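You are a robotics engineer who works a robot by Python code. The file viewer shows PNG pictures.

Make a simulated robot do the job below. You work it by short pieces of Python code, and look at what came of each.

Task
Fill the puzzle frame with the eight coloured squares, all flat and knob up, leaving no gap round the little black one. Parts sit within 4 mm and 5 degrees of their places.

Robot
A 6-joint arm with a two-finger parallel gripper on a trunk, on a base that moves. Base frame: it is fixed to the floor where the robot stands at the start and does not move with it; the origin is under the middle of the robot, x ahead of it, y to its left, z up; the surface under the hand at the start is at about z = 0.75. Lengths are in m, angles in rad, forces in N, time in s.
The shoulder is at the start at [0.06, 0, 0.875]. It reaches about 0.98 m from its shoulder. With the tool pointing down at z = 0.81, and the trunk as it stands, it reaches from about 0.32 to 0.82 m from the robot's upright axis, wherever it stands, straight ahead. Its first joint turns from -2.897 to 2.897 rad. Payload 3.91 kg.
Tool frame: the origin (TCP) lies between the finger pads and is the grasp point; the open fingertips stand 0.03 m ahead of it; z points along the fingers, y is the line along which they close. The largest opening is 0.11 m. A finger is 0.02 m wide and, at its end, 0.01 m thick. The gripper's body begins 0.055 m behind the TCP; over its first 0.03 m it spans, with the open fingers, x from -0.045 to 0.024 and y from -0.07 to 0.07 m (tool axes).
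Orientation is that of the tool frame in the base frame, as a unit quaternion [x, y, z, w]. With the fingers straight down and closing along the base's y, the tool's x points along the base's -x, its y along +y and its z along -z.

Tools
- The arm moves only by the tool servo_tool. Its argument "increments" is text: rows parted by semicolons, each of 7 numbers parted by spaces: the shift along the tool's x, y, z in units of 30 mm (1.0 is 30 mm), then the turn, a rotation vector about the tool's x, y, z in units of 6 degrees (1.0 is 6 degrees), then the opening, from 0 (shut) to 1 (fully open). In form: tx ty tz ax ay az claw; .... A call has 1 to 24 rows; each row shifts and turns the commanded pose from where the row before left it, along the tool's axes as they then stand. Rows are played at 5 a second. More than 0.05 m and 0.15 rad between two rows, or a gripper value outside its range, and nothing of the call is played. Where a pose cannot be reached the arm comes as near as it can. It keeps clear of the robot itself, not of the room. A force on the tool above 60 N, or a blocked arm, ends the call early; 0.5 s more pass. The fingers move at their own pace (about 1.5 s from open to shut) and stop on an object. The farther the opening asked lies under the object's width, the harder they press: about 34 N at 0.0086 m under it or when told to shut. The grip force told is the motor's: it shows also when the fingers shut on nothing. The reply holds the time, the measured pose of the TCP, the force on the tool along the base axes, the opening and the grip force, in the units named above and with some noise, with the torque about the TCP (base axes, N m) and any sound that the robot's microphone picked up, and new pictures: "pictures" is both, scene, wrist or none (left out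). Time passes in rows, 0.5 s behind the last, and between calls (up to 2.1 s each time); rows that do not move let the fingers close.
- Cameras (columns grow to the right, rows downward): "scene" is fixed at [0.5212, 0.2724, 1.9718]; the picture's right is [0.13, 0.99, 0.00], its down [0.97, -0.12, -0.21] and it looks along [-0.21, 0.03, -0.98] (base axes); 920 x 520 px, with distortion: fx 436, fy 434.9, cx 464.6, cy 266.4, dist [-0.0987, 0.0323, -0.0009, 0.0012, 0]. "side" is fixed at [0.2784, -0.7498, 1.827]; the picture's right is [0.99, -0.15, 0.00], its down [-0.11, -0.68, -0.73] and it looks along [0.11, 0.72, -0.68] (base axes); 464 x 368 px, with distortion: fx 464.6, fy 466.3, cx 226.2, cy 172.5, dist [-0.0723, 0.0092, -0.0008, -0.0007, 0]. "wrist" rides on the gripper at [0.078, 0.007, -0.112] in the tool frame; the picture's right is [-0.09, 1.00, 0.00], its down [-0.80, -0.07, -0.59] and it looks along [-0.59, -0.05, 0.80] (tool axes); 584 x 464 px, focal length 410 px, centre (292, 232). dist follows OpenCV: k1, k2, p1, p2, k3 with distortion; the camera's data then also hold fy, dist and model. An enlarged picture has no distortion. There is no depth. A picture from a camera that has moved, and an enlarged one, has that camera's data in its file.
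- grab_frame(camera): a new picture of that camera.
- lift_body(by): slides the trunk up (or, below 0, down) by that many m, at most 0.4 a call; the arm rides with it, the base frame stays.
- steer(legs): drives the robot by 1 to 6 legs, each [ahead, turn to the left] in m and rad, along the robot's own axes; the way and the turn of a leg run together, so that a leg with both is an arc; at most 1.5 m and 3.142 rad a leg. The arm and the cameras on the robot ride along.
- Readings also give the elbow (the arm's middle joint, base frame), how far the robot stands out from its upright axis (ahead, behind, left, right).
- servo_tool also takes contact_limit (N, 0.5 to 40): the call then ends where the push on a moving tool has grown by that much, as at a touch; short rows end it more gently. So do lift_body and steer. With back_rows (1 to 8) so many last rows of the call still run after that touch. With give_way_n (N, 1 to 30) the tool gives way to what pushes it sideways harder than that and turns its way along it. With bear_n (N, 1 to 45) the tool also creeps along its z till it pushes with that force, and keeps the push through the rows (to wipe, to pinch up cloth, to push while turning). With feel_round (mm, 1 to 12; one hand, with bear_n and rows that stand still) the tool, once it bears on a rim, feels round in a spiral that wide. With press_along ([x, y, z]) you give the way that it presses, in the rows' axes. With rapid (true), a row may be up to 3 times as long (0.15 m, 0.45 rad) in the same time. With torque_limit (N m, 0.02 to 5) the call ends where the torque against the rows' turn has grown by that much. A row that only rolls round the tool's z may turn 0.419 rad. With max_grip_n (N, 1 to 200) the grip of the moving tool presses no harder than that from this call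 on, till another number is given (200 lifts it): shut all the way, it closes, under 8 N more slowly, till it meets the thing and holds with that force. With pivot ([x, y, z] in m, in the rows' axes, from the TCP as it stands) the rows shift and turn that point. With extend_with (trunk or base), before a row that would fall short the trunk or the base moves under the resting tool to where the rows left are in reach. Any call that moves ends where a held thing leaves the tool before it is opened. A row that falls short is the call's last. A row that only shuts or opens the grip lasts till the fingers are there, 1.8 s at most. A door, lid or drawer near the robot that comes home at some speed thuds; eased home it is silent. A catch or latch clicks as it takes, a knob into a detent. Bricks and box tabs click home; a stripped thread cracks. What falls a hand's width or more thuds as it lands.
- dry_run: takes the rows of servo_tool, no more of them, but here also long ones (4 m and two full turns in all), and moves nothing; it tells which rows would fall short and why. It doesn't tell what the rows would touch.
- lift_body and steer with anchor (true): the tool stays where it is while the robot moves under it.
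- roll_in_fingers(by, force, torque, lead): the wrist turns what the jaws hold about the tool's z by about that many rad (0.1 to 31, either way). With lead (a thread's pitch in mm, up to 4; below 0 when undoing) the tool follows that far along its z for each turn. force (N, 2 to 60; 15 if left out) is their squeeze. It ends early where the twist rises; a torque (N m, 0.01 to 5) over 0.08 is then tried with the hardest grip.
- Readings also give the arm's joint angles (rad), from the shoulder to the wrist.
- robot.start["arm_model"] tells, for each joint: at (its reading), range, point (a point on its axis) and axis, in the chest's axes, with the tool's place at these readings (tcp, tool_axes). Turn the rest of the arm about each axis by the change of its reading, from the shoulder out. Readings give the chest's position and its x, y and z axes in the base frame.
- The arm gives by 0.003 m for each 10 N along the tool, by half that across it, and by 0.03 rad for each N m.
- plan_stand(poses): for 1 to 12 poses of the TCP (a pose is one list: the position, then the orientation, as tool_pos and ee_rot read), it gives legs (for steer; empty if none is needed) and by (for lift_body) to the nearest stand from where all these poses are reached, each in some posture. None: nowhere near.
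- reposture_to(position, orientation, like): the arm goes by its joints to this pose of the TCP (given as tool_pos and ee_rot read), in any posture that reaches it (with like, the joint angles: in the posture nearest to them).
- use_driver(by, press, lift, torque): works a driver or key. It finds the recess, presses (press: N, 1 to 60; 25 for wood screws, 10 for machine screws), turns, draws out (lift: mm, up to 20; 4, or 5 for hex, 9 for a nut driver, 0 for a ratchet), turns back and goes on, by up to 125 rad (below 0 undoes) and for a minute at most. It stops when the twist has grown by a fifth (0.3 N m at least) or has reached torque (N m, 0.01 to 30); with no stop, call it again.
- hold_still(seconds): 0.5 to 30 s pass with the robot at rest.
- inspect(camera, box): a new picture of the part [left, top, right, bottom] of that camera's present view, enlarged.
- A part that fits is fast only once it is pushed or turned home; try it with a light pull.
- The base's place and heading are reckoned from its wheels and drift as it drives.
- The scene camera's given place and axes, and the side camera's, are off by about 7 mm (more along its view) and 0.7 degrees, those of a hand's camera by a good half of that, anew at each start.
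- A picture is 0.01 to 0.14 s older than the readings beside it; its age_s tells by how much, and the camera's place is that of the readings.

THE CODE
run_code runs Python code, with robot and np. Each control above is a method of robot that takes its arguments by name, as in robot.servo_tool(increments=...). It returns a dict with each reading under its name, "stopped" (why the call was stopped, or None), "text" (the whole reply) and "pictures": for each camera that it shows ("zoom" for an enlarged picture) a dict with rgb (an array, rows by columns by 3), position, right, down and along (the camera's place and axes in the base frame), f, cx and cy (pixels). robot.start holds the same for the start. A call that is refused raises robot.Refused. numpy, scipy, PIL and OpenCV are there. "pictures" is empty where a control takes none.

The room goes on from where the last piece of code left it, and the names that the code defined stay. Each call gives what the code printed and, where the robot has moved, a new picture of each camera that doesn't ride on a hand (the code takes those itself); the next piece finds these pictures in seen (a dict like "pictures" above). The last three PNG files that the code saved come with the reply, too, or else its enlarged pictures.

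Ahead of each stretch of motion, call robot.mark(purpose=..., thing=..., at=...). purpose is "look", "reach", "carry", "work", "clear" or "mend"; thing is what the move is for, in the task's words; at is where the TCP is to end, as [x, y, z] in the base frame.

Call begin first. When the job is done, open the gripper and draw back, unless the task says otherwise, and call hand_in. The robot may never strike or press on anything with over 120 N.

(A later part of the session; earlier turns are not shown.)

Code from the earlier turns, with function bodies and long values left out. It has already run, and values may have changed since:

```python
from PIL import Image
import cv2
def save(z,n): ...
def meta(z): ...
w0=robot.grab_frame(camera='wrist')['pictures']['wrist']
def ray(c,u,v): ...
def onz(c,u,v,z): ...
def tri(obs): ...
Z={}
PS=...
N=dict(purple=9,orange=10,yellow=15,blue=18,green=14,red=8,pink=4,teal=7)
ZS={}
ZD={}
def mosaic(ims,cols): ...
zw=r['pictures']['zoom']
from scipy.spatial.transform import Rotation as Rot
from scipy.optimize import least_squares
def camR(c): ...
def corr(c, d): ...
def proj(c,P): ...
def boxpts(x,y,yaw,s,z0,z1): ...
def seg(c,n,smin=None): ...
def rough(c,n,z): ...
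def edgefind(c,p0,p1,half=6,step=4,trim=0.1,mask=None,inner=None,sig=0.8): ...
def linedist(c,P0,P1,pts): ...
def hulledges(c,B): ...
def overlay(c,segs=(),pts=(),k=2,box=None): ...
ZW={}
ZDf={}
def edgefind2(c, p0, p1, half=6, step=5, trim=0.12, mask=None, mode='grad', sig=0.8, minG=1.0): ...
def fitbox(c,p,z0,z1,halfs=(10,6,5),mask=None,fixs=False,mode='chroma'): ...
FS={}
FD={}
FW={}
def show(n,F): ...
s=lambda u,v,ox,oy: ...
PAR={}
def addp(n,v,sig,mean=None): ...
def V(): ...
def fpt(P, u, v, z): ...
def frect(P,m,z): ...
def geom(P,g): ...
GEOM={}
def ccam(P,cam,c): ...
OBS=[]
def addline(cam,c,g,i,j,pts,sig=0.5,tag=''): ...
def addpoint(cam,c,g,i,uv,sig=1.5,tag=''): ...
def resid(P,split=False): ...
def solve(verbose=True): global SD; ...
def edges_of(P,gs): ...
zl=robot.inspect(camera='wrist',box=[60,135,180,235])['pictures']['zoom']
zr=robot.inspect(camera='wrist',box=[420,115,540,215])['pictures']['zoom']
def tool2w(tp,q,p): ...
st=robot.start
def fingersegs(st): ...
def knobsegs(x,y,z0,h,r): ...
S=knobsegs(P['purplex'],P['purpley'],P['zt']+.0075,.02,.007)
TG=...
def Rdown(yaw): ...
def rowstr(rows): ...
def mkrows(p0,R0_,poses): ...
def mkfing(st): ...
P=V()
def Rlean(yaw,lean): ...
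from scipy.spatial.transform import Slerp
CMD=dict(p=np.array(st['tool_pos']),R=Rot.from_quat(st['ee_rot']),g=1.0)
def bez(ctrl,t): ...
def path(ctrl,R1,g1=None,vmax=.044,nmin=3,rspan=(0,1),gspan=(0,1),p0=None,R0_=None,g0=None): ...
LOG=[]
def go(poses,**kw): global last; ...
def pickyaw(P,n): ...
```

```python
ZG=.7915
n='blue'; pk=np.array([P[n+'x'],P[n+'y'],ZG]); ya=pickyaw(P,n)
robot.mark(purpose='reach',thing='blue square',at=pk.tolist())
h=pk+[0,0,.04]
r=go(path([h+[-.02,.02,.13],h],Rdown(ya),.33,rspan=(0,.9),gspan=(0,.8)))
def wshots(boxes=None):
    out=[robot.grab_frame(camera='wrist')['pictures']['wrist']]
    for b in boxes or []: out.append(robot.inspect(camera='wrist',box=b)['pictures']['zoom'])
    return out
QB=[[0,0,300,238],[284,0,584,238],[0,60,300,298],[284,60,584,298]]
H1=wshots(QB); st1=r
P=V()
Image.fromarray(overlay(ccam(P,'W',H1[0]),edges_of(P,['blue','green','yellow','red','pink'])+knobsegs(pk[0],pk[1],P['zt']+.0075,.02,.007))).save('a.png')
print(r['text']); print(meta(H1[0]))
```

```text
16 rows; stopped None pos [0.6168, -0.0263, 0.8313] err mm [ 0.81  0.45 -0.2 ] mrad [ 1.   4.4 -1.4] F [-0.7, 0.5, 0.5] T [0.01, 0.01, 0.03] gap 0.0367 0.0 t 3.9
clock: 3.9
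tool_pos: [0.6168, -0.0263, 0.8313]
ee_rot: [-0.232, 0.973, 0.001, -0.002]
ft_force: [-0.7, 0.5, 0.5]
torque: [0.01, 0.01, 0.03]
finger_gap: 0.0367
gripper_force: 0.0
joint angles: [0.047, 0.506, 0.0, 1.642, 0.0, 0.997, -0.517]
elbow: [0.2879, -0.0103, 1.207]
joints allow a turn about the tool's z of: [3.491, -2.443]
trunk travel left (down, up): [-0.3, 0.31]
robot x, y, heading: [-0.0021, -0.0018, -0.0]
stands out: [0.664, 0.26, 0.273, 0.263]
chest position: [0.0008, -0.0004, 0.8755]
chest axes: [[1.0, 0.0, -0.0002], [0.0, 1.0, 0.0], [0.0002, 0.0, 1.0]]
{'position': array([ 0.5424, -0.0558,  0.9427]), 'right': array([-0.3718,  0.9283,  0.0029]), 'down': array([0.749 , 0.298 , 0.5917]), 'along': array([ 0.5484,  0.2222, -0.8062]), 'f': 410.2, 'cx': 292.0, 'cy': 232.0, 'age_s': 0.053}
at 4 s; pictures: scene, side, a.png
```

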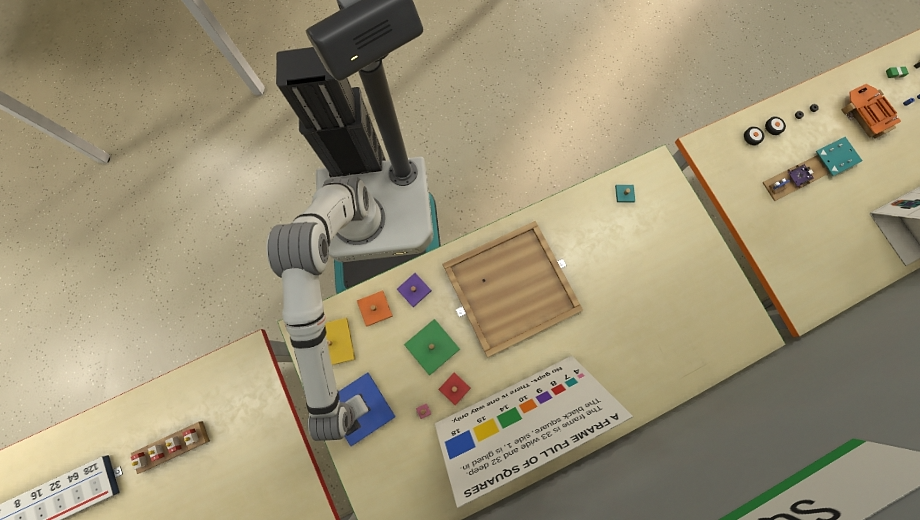

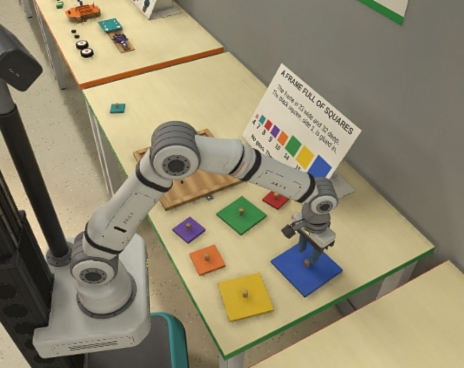

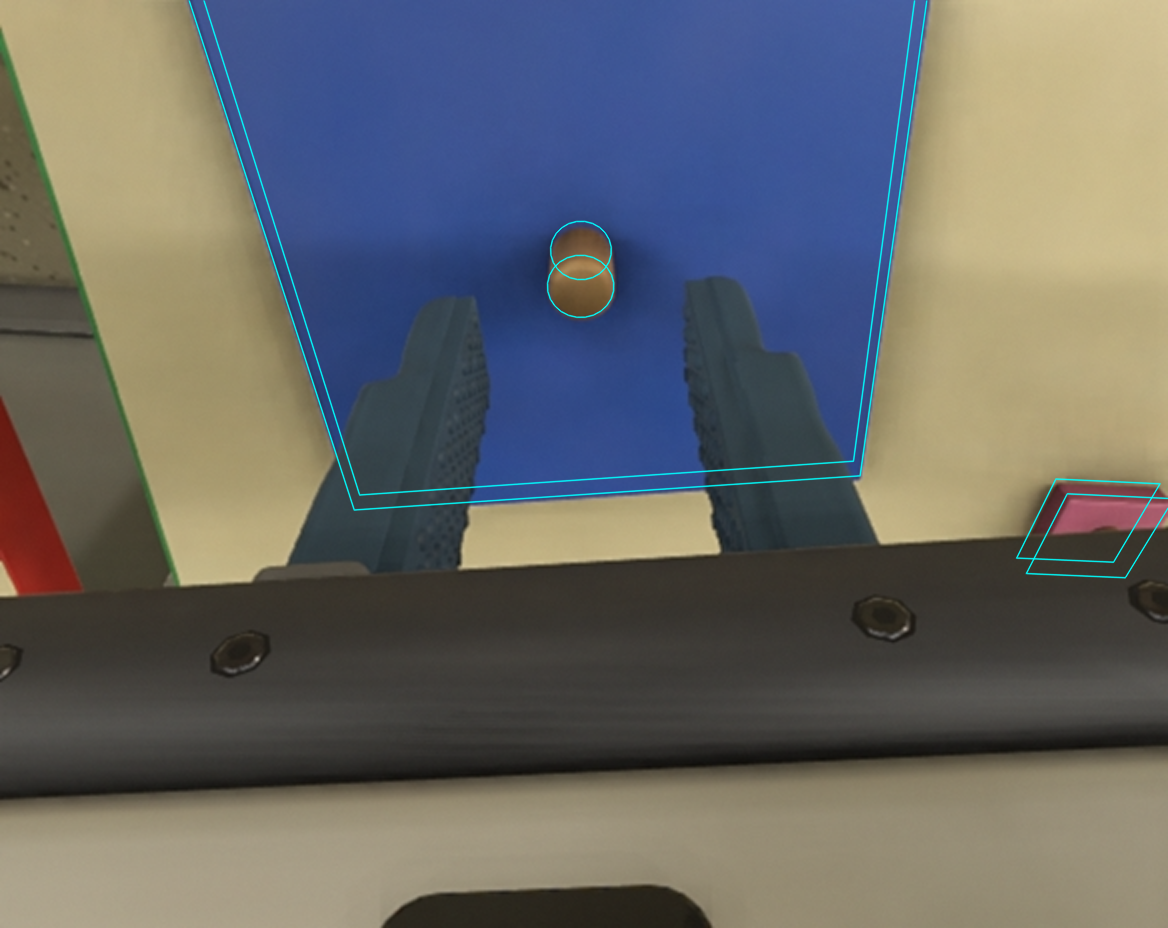

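```python
addp('br',.0008,.0004); addp('fbr',.001,.0005); addp('kr',.007,.0002)
PAR['th']=[.008,.008,.001]
Rm=Rot.from_quat([0,1,0,0]).inv()*Rot.from_matrix(camR(w0)); pm=Rot.from_quat([0,1,0,0]).inv().apply(np.array(w0['position'])-np.array(st['tool_pos']))
print(pm,Rm.as_matrix().T.round(4))
def toolfrom(c):
    R=Rot.from_matrix(camR(c))*Rm.inv(); return np.array(c['position'])-R.apply(pm),R
print(toolfrom(H1[0])[0],toolfrom(H1[0])[1].as_quat(),[z['position'] for z in H1])
BOX={}  # g -> function(P)->(centre,Rot,side,thick)
def boxof(P,g):
    if g in BOX: return BOX[g](P)
    return np.array([P[g+'x'],P[g+'y'],P['zt']+P['th']/2]),Rot.from_euler('z',P[g+'a']),N[g]*P['unit']-P['cl'],P['th']
SG=np.array([[1,1,1],[-1,1,1],[-1,-1,1],[1,-1,1],[1,1,-1],[-1,1,-1],[-1,-1,-1],[1,-1,-1]])
def geom(P,g,sh=False):
    if g in N or g in BOX:
        c,R,sd,th=boxof(P,g); r=P['br']*sh
        return c+R.apply(SG*[sd/2-r,sd/2-r,th/2-r])
    r=P['fbr']*sh
    if g=='outer': return np.vstack([frect(P,P['fe']+P['fw']-r,P['zt']+P['fh']-r),frect(P,P['fe']+P['fw']-r,P['zt']+r)])
    if g=='inner': return np.vstack([frect(P,P['fe']+r,P['zt']+P['fh']-r),frect(P,P['fe']+r,P['zt']+P['ff']+r)])
    if g=='black':
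        c=fpt(P,8.5*P['unit'],9.5*P['unit'],0); r=P['br']*sh; return boxpts(c[0],c[1],P['fa'],P['bs']-2*r,P['zt']+P['ff']+r,P['zt']+P['ff']+P['bh']-r)
    return GEOM[g](P)
def rays(c,pts):
    x=(pts[:,0]-c['cx'])/c['f'];y=(pts[:,1]-c['cy'])/c['f']
    return np.array(c['along'])+x[:,None]*np.array(c['right'])+y[:,None]*np.array(c['down'])
def res1(P,o,c,G):
    g=o['g']
    if o['i']=='knob':
        cc,R,sd,th=boxof(P,g); nz=R.apply([0,0,1]); top=cc+nz*th/2
        d=rays(c,o['pts']); t=((top-c['position'])@nz)/(d@nz); X=c['position']+d*t[:,None]
        return (np.linalg.norm(X-top,axis=1)-P['kr'])*c['f']/t
    sh=o['j'] is not None
    if (g,sh) not in G: G[g,sh]=geom(P,g,sh)
    B=G[g,sh]
    if not sh: return proj(c,B[o['i']])[0]-o['pts']
    # distance between the ray and the shrunk edge, minus the bevel radius
    d=rays(c,o['pts']); a=B[o['i']]-c['position']; e=B[o['j']]-B[o['i']]
    nn=np.cross(d,e); nn/=np.linalg.norm(nn,axis=1)[:,None]
    dist=nn@a
    m=np.cross(e,nn); t=(m@a)/np.sum(m*d,1)
    r=P['fbr'] if g in('outer','inner') else P['br']
    return (dist-r)*c['f']/t
def resid(P,split=False,obs=None):
    out=[];G={};C={}
    for o in (OBS if obs is None else obs):
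        key=(o['cam'],o['c']['f'],o['c']['cx'],o['c']['cy'],tuple(o['c']['position']))
        if key not in C: C[key]=ccam(P,o['cam'],o['c'])
        out.append(res1(P,o,C[key],G)/o['sig'])
    return out if split else np.concatenate(out)
# sign check
P=V(); o=OBS[0]; c=ccam(P,o['cam'],o['c']); B=geom(P,o['g'],True); print(linedist(c,B[o['i']],B[o['j']],o['pts']),res1(dict(P),o,c,{})+P['br']*c['f']/1.2)
def fillhull(m,c,X,dil=0):
    X=np.array(X); 
    if ((X-c['position'])@c['along']).min()<.01: return
    uv=proj(c,X); h=cv2.convexHull(np.clip(uv,-2e4,2e4).astype(np.int32)); cv2.fillConvexPoly(m,h,1)
    if dil: cv2.polylines(m,[h],True,1,int(2*dil))
def gripmask(P,cam,c0,tp,R,gap):
    c=ccam(P,cam,c0); m=np.zeros(c0['rgb'].shape[:2],np.uint8)
    def bx(x0,x1,y0,y1,z0,z1): fillhull(m,c,tp+R.apply([(x,y,z) for x in(x0,x1) for y in(y0,y1) for z in(z0,z1)]),3)
    for sg in(1,-1):
        bx(-.0115,.0115,sg*(gap/2-.001),sg*(gap/2+.014),-.06,.031); bx(-.0125,.0125,sg*(gap/2),sg*(gap/2+.019),-.06,.012)
    if cam=='W':
        H,W=m.shape; uu,vv=np.meshgrid(np.arange(W),np.arange(H)); u=(uu-c0['cx'])/c0['f']*410.2+292; v=(vv-c0['cy'])/c0['f']*410.2+232
        m[v>293-u*34/584-4]=1
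    else:
        bx(-.026,.026,-.075,.075,-.14,-.052); bx(-.05,0,-.02,.02,-.12,-.05); bx(0,.1,-.03,.03,-.15,-.085); bx(-.055,.055,-.06,.06,-.27,-.12)
    return m
def maskobj(P,cam,c0,m,gs,knobs=(),dil=3):
    c=ccam(P,cam,c0); m=m.copy()
    for g in gs: fillhull(m,c,geom(P,g),dil)
    for g in knobs:
        cc,R,sd,th=boxof(P,g); a=np.linspace(0,2*np.pi,16)
        fillhull(m,c,cc+R.apply([(.0075*np.cos(t),.0075*np.sin(t),th/2+z) for t in a for z in(0,.021)]),dil)
    return m
def silline(c,B,i,j,r):
    a,b=proj(c,[B[i],B[j]]); t=(b-a)/np.linalg.norm(b-a); nn=np.array([t[1],-t[0]])
    da,db=(B[[i,j]]-c['position'])@c['along']
    return a+nn*r*c['f']/da,b+nn*r*c['f']/db
def obsbox(P,cam,c0,g,mask=None,half=6,mode='chroma',sig=.8,tag='',edges=None,trim=.06,minG=1.0,minlen=25):
    c=ccam(P,cam,c0); B=geom(P,g,True); r=P['fbr'] if g in('outer','inner') else P['br']; allp=[]
    for i,j in (edges or hulledges(c,B)):
        if abs(i-j)==4: continue
        a,b=silline(c,B,i,j,r)
        pt=edgefind2(c0,a,b,half=half,mask=mask,mode=mode,trim=trim,minG=minG,step=4,sig=1.0)
        if len(pt)>=5 and np.linalg.norm(pt[0]-pt[-1])>minlen:
            k=len(OBS); addline(cam,c0,g,i,j,pt,sig,tag)
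            if len(OBS)>k: allp+=list(pt)
    return allp
def obsknob(P,cam,c0,g,mask=None,half=6,sig=1.5,tag='',span=60):
    c=ccam(P,cam,c0); cc,R,sd,th=boxof(P,g); top=cc+R.apply([0,0,th/2]); v=R.inv().apply(c['position']-top); a0=np.arctan2(v[1],v[0]); out=[]
    for a in a0+np.radians(np.linspace(-span,span,7)):
        p0,p1=proj(c,top+R.apply([(.007*np.cos(a+d),.007*np.sin(a+d),0) for d in(-.05,.05)]))
        m=(p0+p1)/2; t=(p1-p0)/np.linalg.norm(p1-p0)
        pt=edgefind2(c0,m-t*.01,m+t*.01,half=half,mask=mask,trim=.4,step=5,sig=1.2,minG=.3)
        out+=list(pt)
    if len(out)>=3: OBS.append(dict(cam=cam,c=meta(c0),g=g,i='knob',j=None,pts=np.array(out),sig=sig,tag=tag))
    return out
```

```text
[ 0.0788  0.0069 -0.1107] [[-8.850e-02  9.961e-01 -4.000e-04]
 [-8.012e-01 -7.140e-02 -5.941e-01]
 [-5.918e-01 -5.220e-02  8.044e-01]]
[ 0.61538355 -0.02616152  0.83176532] [-0.23261561  0.97256679  0.00103272 -0.00165843] [array([ 0.5424, -0.0558,  0.9427]), array([ 0.5424, -0.0558,  0.9427]), array([ 0.5424, -0.0558,  0.9427]), array([ 0.5424, -0.0558,  0.9427]), array([ 0.5424, -0.0558,  0.9427])]
[0.36258675 0.55107918] [0.4152987  0.59640266]
at 4 s; pictures: none, as the robot has not moved
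```

```python
r=robot.grab_frame(camera='wrist'); print({k:v for k,v in r.items() if k!='pictures'}); print(meta(r['pictures']['wrist']))
print(meta(last['pictures']['wrist']) if last['pictures'] else None)
def sshot(P,X,cam='scene'):
    c=robot.start['pictures'][cam]; u,v=proj(c,X)[0]; hw,hh=(76,43) if cam=='scene' else (39,31)
    return robot.inspect(camera=cam,box=[int(u-hw),int(v-hh),int(u+hw),int(v+hh)])['pictures']['zoom']
P=V(); ims=[]
FZ=[sshot(P,fpt(P,u,v,.76)) for u,v in[(.1,.02),(.2,.06),(.06,.2),(.17,.24)]]
for z in FZ:
    pt=obsbox(P,'S',z,'outer',half=4,mode='grad',sig=.6,tag='frame',edges=[e for e in hulledges(ccam(P,'S',z),geom(P,'outer',True)) if max(e)<4])
    pt+=obsbox(P,'S',z,'black',half=4,mode='grad',sig=.6,tag='frame',minlen=0)
    ims.append(overlay(z,pts=pt,k=1))
Image.fromarray(mosaic(ims,2)).save('a.png')
tp,R=toolfrom(H1[0]); ims=[]
for z in H1[1:]:
    m=gripmask(P,'W',z,tp,R,st1['finger_gap'])
    pt=obsbox(P,'W',z,'blue',m,half=8,sig=1,tag='H1')+obsbox(P,'W',z,'pink',m,half=8,sig=1,tag='H1')
    im=overlay(z,pts=pt,k=1); im[m>0]//=2; ims.append(im)
zk=robot.inspect(camera='wrist',box=[232,95,352,190])['pictures']['zoom']
pt=obsknob(P,'W',zk,'blue',half=18,tag='H1',sig=3); ims.append(overlay(zk,pts=pt,k=1))
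Image.fromarray(mosaic(ims,3)).save('b.png')
solve(); P=V()
```

```text
{'stopped': None, 'text': 'taken', 'taken': ''}
{'position': array([ 0.5424, -0.0558,  0.9427]), 'right': array([-0.3718,  0.9283,  0.0029]), 'down': array([0.749 , 0.298 , 0.5917]), 'along': array([ 0.5484,  0.2222, -0.8062]), 'f': 410.2, 'cx': 292.0, 'cy': 232.0, 'age_s': 0.053}
None
rms 0.7987434472429409 112
S0 -2.20±1.87; S1 0.35±2.23; S2 -6.51±1.57; S3 3.61±2.03; S4 1.02±1.66; S5 -7.67±1.06; D0 -5.01±1.51; D1 -2.46±1.41; D2 3.67±1.40; D3 0.78±0.83; D4 3.07±1.04; D5 0.14±1.00; W0 0.05±0.30; W1 3.72±0.54; W2 6.31±1.23; W3 -0.74±1.67; W4 0.96±1.25; W5 -5.47±1.17; zt 751.56±1.26; th 8.08±0.45; cl 1.15±0.15; unit 8.00±0.01; purplex 305.79±0.50; purpley 154.38±0.47; purplea 630.56±3.42; orangex 345.63±0.50; orangey 37.71±0.44; orangea 264.55±4.02; yellowx 429.62±0.54; yellowy -94.76±0.41; yellowa 117.61±2.77; bluex 616.49±0.47; bluey -26.24±0.27; bluea 469.45±2.01; greenx 471.31±0.45; greeny 188.22±0.36; greena 588.07±3.03; redx 591.34±0.46; redy 237.27±0.36; reda 708.78±5.20; pinkx 641.02±0.46; pinky 146.99±0.34; pinka 326.03±10.79; tealx 85.93±0.97; tealy 815.66±1.06; teala -107.29±9.59; fx 331.51±0.57; fy 431.86±0.51; fa 326.47±1.27; fe -0.09±0.28; fw 18.07±0.22; ff 5.53±0.75; fh 13.97±0.48; bs 6.50±2.00; bh 8.00±3.00; pad 1.06±0.40; tipz 30.12±0.77; tipw 9.79±0.18; br 0.86±0.33; fbr 0.65±0.47; kr 6.84±0.14
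at 4 s; pictures: a.png, b.png
```

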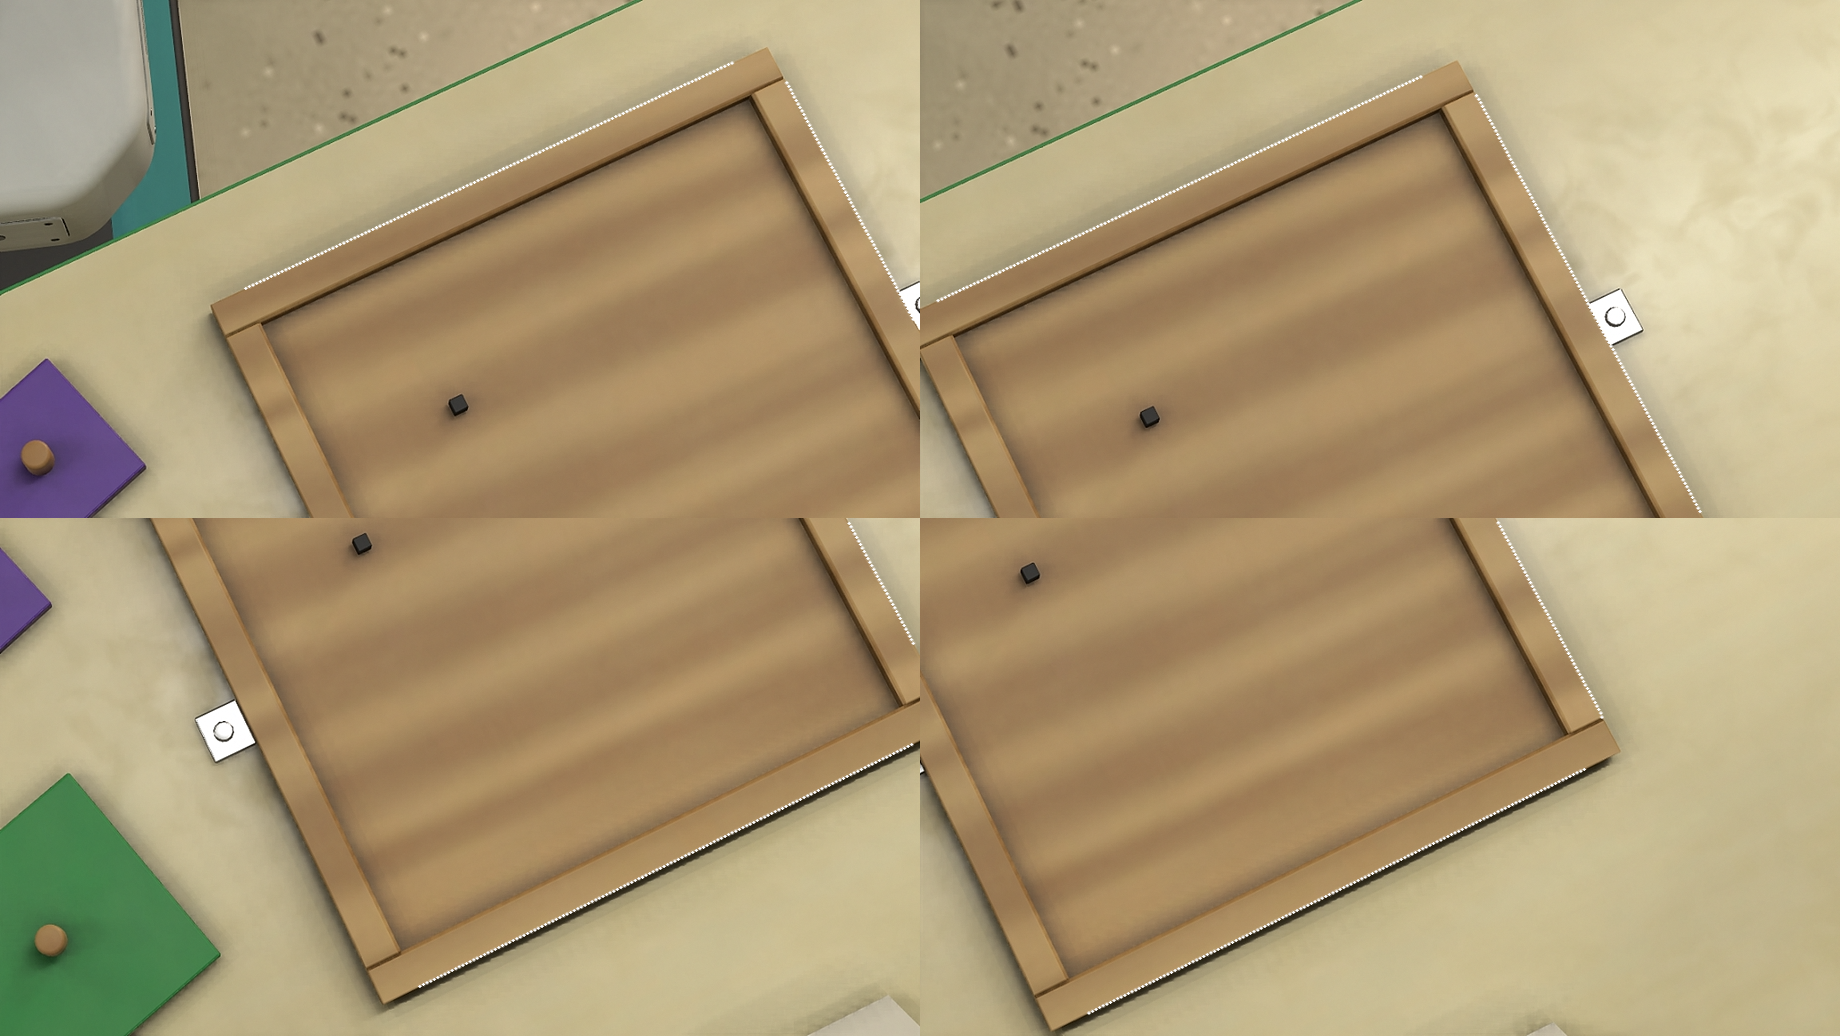

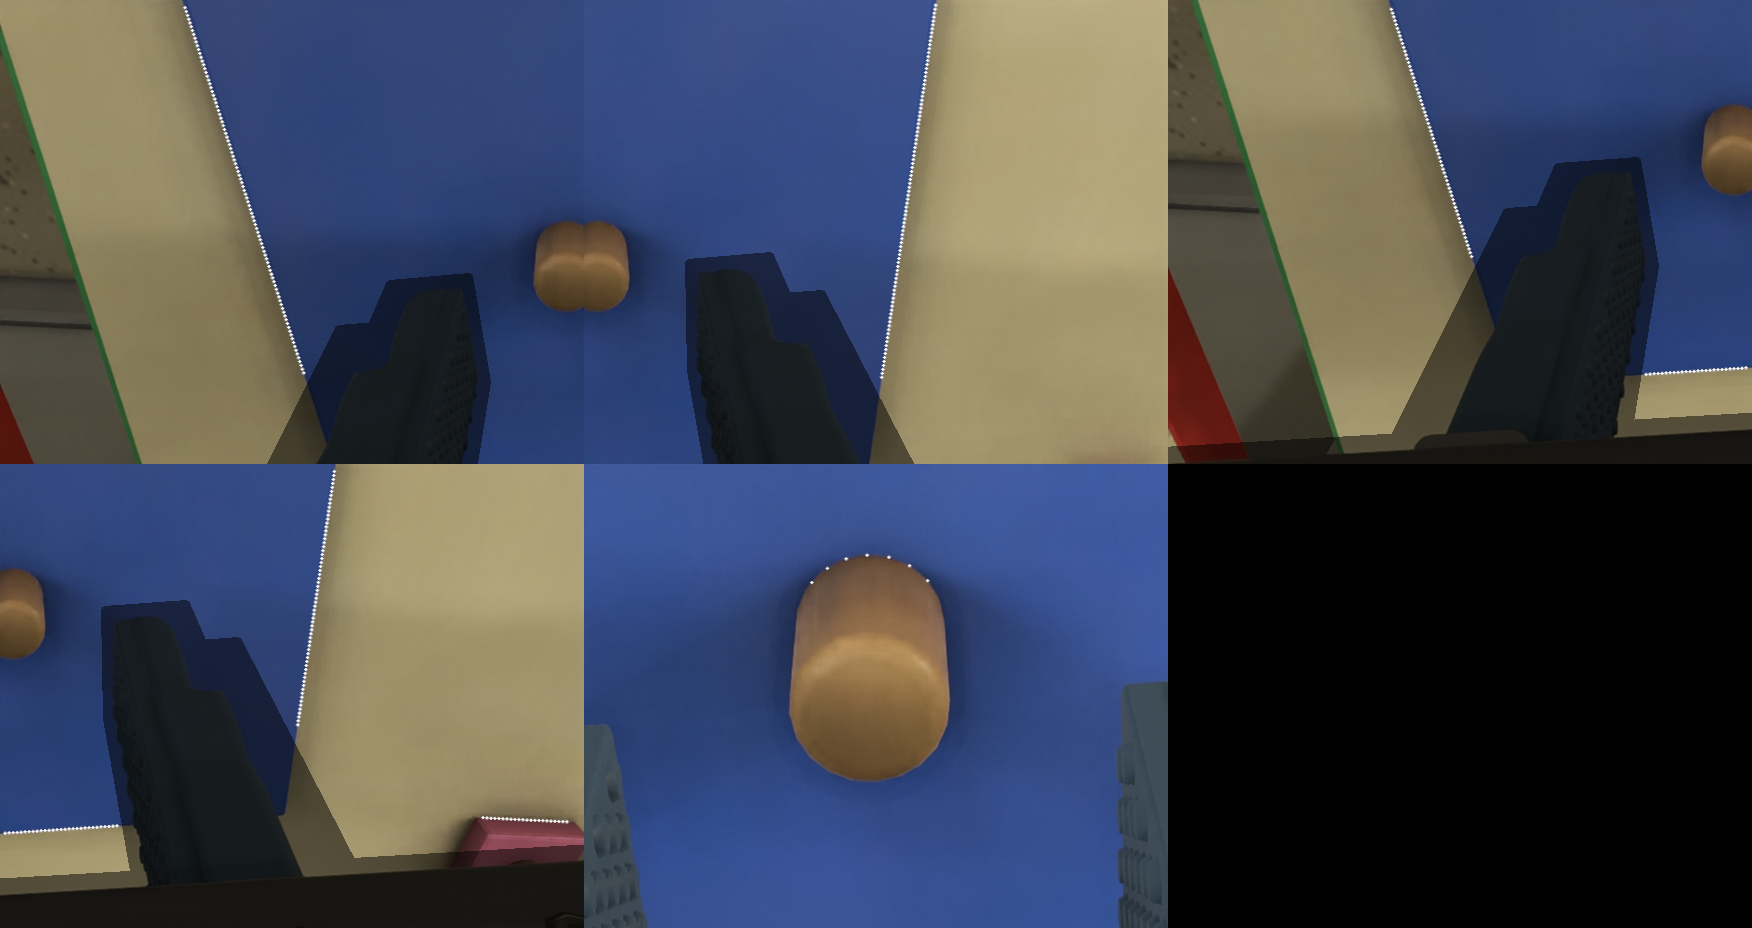

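```python
def report(r):
    c=robot.grab_frame(camera='wrist')['pictures']['wrist']; tp,R=toolfrom(c)
    print('  cam-derived minus cmd mm',((tp-CMD['p'])*1000).round(2),'mrad',((R*CMD['R'].inv()).as_rotvec()*1000).round(1),' minus reading',((tp-r['tool_pos'])*1000).round(2))
    return tp,R
tp,R=toolfrom(H1[0])
tgt=CMD['p']+(np.array([P['bluex'],P['bluey'],.7927])-tp)
robot.mark(purpose='reach',thing='blue square',at=tgt.tolist())
ps=path([tgt],CMD['R'],vmax=.016); ps.append((tgt,CMD['R'],0.0))
r=go(ps); report(r)
G1=wshots(QB+[[232,115,352,210]]); stG1=r
save(G1[0],'a.png'); save(G1[-1],'b.png')
```

```text
5 rows; stopped None pos [0.6182, -0.0271, 0.7916] err mm [ 1.1  -0.27 -0.83] mrad [ 1.   4.4 -1.4] F [-1.0, 0.0, -0.4] T [-0.03, -0.04, 0.03] gap 0.0132 33.4 t 5.7
  cam-derived minus cmd mm [ 1.09  1.28 -0.65] mrad [-0.6  2.7  0.1]  minus reading [-0.01  1.55  0.18]
at 6 s; pictures: scene, side, a.png, b.png
```

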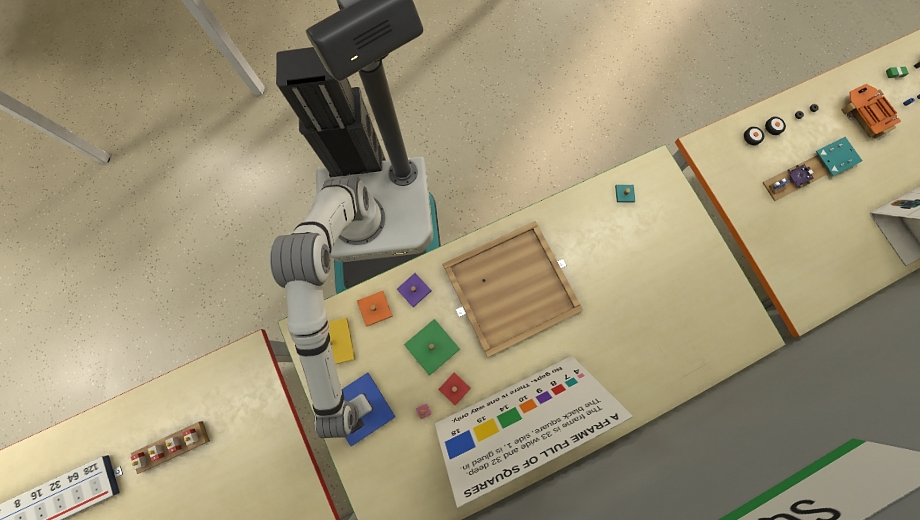

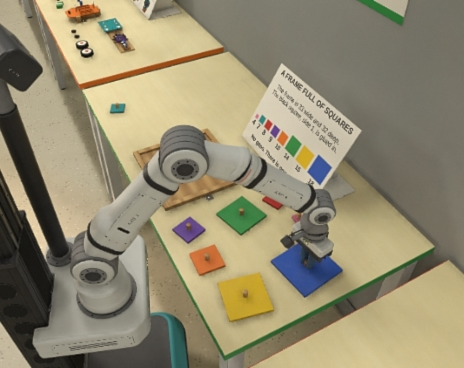

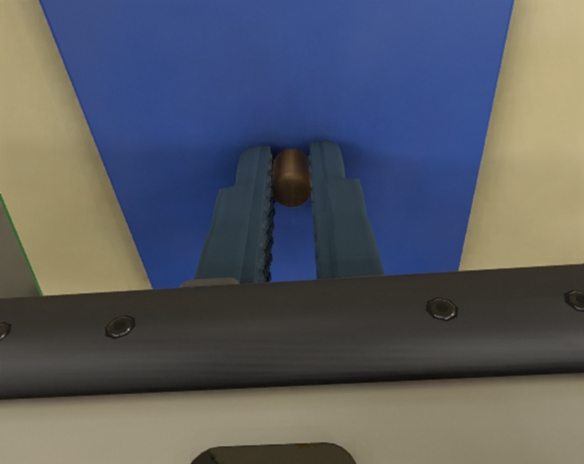

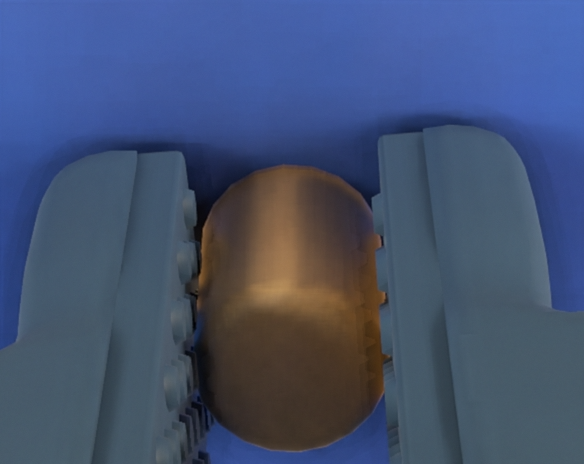

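```python
VIEW={}
def addview(name,r,c,sp=.0006,sr=.0015):
    tp,R=toolfrom(c); Rr=Rot.from_quat(r['ee_rot'])
    VIEW[name]=((tp+np.array(r['tool_pos']))/2, R*Rot.from_rotvec((R.inv()*Rr).as_rotvec()*.4), r['finger_gap'],dict(CMD))
    for k in range(6): addp(f'{name}_{k}',0,sp if k<3 else sr)
def vtool(P,name):
    p,R=VIEW[name][:2]; d=np.array([P[f'{name}_{k}'] for k in range(6)])
    return p+d[:3],Rot.from_rotvec(d[3:])*R
def ccam(P,cam,c):
    if cam in('S','D'): return corr(c,np.array([P[f'{cam}{k}'] for k in range(6)]))
    p,R=vtool(P,cam); d=np.array([P[f'W{k}'] for k in range(6)]); Rc=R*Rm
    o=dict(c); o['position']=p+R.apply(pm)+Rc.apply(d[:3]); o['right'],o['down'],o['along']=(Rc*Rot.from_rotvec(d[3:])).as_matrix().T
    return o
addview('H0',st,w0); addview('H1',st1,H1[0]); addview('G1',stG1,G1[0])
VIEW['H0']=VIEW['H0'][:3]+(dict(p=np.array(st['tool_pos']),R=Rot.from_quat([0,1,0,0]),g=1),); VIEW['H1']=VIEW['H1'][:3]+(LOG[0][0],)
for o in OBS:
    if o['cam']=='W': o['cam']='H1' if o['tag']=='H1' else 'H0'
def mkfing(name):
    def f(P):
        tp,R=vtool(P,name); g=VIEW[name][2]/2
        return tp+R.apply([(sx*P['tipw'],sy*(g+P['pad']),P['tipz']) for sy in(-1,1) for sx in (1,-1)])
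    return f
GEOM['fing0']=mkfing('H0')
def gripmask(P,cam,c0,view):
    tp,R=vtool(P,view); gap=VIEW[view][2]
    c=ccam(P,cam,c0); m=np.zeros(c0['rgb'].shape[:2],np.uint8)
    def bx(x0,x1,y0,y1,z0,z1): fillhull(m,c,tp+R.apply([(x,y,z) for x in(x0,x1) for y in(y0,y1) for z in(z0,z1)]),3)
    for sg in(1,-1):
        bx(-.011,.011,sg*(gap/2-.0005),sg*(gap/2+.013),-.06,.0305); bx(-.012,.012,sg*(gap/2),sg*(gap/2+.018),-.06,.012)
    if cam not in('S','D'):
        H,W=m.shape; uu,vv=np.meshgrid(np.arange(W),np.arange(H)); u=(uu-c0['cx'])/c0['f']*410.2+292; v=(vv-c0['cy'])/c0['f']*410.2+232
        m[v>293-u*34/584-4]=1
    else:
        bx(-.026,.026,-.065,.065,-.14,-.052); bx(-.05,0,-.02,.02,-.12,-.05); bx(0,.1,-.03,.03,-.15,-.085); bx(-.05,.05,-.055,.055,-.27,-.12)
    return m
def inhand(n,view,name=None):
    # piece pose in the tool frame, from the pose that it has on the table
    P=V(); tp,R=vtool(P,view); c,Rb,_,_=boxof(P,n); name=name or n+'h'
    q=R.inv().apply(c-tp); R0b=R.inv()*Rb
    for k in range(3): addp(f'{name}{k}',q[k],[.002,.002,.0006][k]); addp(f'{name}{k+3}',0,[.004,.006,.03][k])
    HAND[name]=(n,R0b)
HAND={}
def handpose(P,name):
    n,R0b=HAND[name]; d=np.array([P[f'{name}{k}'] for k in range(6)]); return d[:3],R0b*Rot.from_rotvec(d[3:])
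def held(name,view):
    def f(P):
        tp,R=vtool(P,view); q,Rq=handpose(P,name)
        return tp+R.apply(q),R*Rq,N[HAND[name][0]]*P['unit']-P['cl'],P['th']
    BOX[name+'@'+view]=f; return name+'@'+view
class Tr(dict):
    def __getitem__(s,k): s.used.add(k); return dict.__getitem__(s,k)
def deps(o):
    if 'dep' not in o:
        T=Tr(V()); T.used=set(); resid(T,obs=[o]); o['dep']=T.used
    return o['dep']
SD={}
def solve(free=None,show=None,iters=6):
    ks=[k for k in PAR if free is None or any(k.startswith(f) for f in free)]
    obs=[o for o in OBS if deps(o)&set(ks)]
    sz=[len(x) for x in resid(V(),True,obs)]; off=np.r_[0,np.cumsum(sz)]
    mu=np.array([PAR[k][1] for k in ks]); sg=np.array([PAR[k][2] for k in ks])
    for it in range(iters):
        P=V(); r=resid(P,obs=obs)
        if it<3:
            J=np.zeros((len(r),len(ks)))
            for a,k in enumerate(ks):
                idx=[i for i,o in enumerate(obs) if k in o['dep']]
                if not idx: continue
                Q=dict(P); Q[k]+=sg[a]*1e-3; rows=np.concatenate([np.arange(off[i],off[i+1]) for i in idx])
                J[rows,a]=(resid(Q,obs=[obs[i] for i in idx])-r[rows])/1e-3
        x=(np.array([P[k] for k in ks])-mu)/sg; dx=np.zeros(len(ks))
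        for _ in range(15):
            e=r+J@dx; w=1/np.sqrt(1+e*e/2.25) if it<2 else 1/(1+e*e/6)
            Hs=J.T@(J*w[:,None])+np.eye(len(ks)); dx=-np.linalg.solve(Hs,J.T@(w*r)+x)
        for k,v in zip(ks,mu+sg*(x+dx)): PAR[k][0]=v
    global COV,KS; COV=np.linalg.inv(Hs)*np.outer(sg,sg); KS=ks
    SD.update(zip(ks,np.sqrt(np.diag(COV)))); r=resid(V(),obs=obs)
    print('rms',np.sqrt(np.mean(r**2)).round(2),'n',len(obs),'outliers',int((abs(r)>3).sum()))
    if show: print('; '.join(f'{k} {PAR[k][0]*1000:.2f}±{SD[k]*1000:.2f}' for k in ks if any(k.startswith(f) for f in show)))
def obs_held(g,view,shots,half=10,mode='chroma'):
    P=V(); ims=[]
    for z in shots[1:5]:
        m=gripmask(P,view,z,view); pt=obsbox(P,view,z,g,m,half=half,sig=1,tag=view,mode=mode); ims.append(overlay(z,pts=pt,k=1))
    z=shots[5]; pt=obsknob(P,view,z,g,half=22,tag=view,sig=3,span=45); ims.append(overlay(z,pts=pt,k=1))
    return ims
inhand('blue','G1'); ims=obs_held(held('blueh','G1'),'G1',G1)
solve(show=['W','blue','G1','H','zt','th','cl','f']); P=V()
Image.fromarray(mosaic(ims,3)).save('a.png')
def toolfor(P,name,u,v,zbot,dyaw=0,Rt=None):
    # tool pose that puts the held piece level, on the frame's axes, with its middle at (u,v)
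    q,Rq=handpose(P,name); Rt=Rt or Rdown(P['fa'])
    best=min([Rot.from_euler('z',P['fa']+dyaw+k*np.pi/2)*Rq.inv() for k in range(4)],key=lambda R:(R*Rt.inv()).magnitude())
    return fpt(P,u,v,zbot+P['th']/2)-best.apply(q),best
print(handpose(P,'blueh')[0],toolfor(P,'blueh',.189,.181,.772)[0],toolfor(P,'blueh',.189,.181,.772)[1].as_quat())
```

```text
rms 0.84 n 117 outliers 4
W0 0.04±0.39; W1 3.81±0.51; W2 6.00±0.63; W3 -0.64±2.21; W4 1.06±1.98; W5 -5.31±1.61; zt 751.52±0.84; th 8.04±0.45; cl 1.09±0.15; bluex 616.96±0.68; bluey -26.42±0.61; bluea 469.47±2.34; fx 331.65±0.79; fy 431.88±0.73; fa 326.89±1.71; fe -0.05±0.28; fw 18.11±0.21; ff 5.42±0.76; fh 13.84±0.48; fbr 0.71±0.47; H0_0 0.22±0.56; H0_1 0.08±0.56; H0_2 -0.01±0.54; H0_3 -0.54±1.35; H0_4 0.41±1.38; H0_5 0.79±1.27; H1_0 -0.17±0.55; H1_1 -0.10±0.56; H1_2 -0.06±0.54; H1_3 0.17±1.39; H1_4 -0.27±1.43; H1_5 0.08±1.32; G1_0 -0.00±0.60; G1_1 -0.00±0.60; G1_2 0.00±0.60; G1_3 0.00±1.50; G1_4 0.00±1.50; G1_5 0.00±1.50; blueh0 0.22±0.42; blueh3 -0.33±3.31; blueh1 -0.06±0.20; blueh4 -0.48±3.94; blueh2 36.15±0.54; blueh5 -0.07±2.91
[ 2.15442333e-04 -6.07875486e-05  3.61479253e-02] [0.36384378 0.50292617 0.81216791] [-1.62553477e-01  9.86697743e-01  6.60726704e-04 -1.86927992e-03]
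at 6 s; pictures: a.png
```

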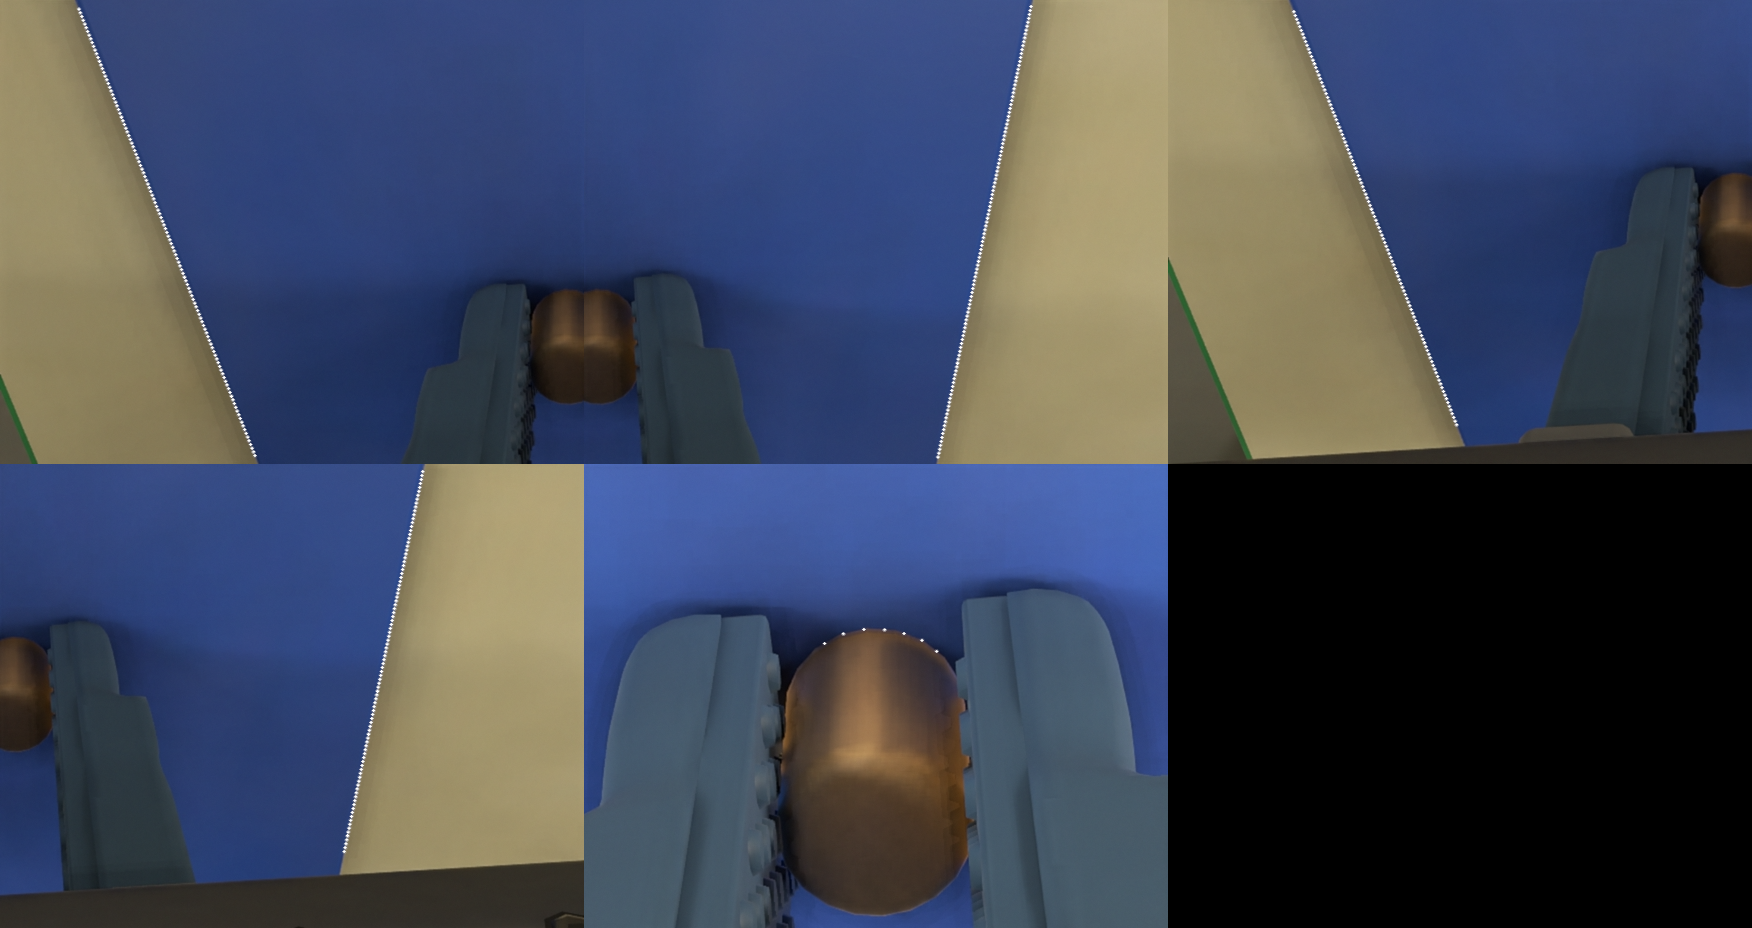

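```python
h,Rh=toolfor(P,'blueh',.190,.182,.772)
robot.mark(purpose='carry',thing='blue square',at=toolfor(P,'blueh',.192,.184,.757)[0].tolist())
r=go(path([CMD['p']+[0,0,.10],h+[0,0,.085],h],Rh,rspan=(.1,.9),vmax=.042)); report(r)
KB=[232,115,352,210]
C1=wshots(QB+[KB]); addview('C1',r,C1[0]); P=V(); g=held('blueh','C1')
SC1=[sshot(P,fpt(P,.19,.2,.77)),sshot(P,fpt(P,.19,.18,.77),'side')]
S=edges_of(P,['outer','inner',g])
Image.fromarray(overlay(ccam(P,'C1',C1[0]),S)).save('a.png')
Image.fromarray(overlay(ccam(P,'S',SC1[0]),S)).save('b.png')
Image.fromarray(overlay(ccam(P,'D',SC1[1]),S)).save('c.png')
```

```text
18 rows; stopped None pos [0.3622, 0.5034, 0.8115] err mm [-2.27 -0.79 -0.67] mrad [-2.7 -4.2  3.1] F [0.5, -0.8, -1.2] T [0.01, 0.04, 0.0] gap 0.0131 34.6 t 9.8
  cam-derived minus cmd mm [ 0.45 -0.89 -0.94] mrad [-2.3 -3.3  3.2]  minus reading [ 2.72 -0.1  -0.28]
at 10 s; pictures: scene, side, a.png, b.png, c.png
```

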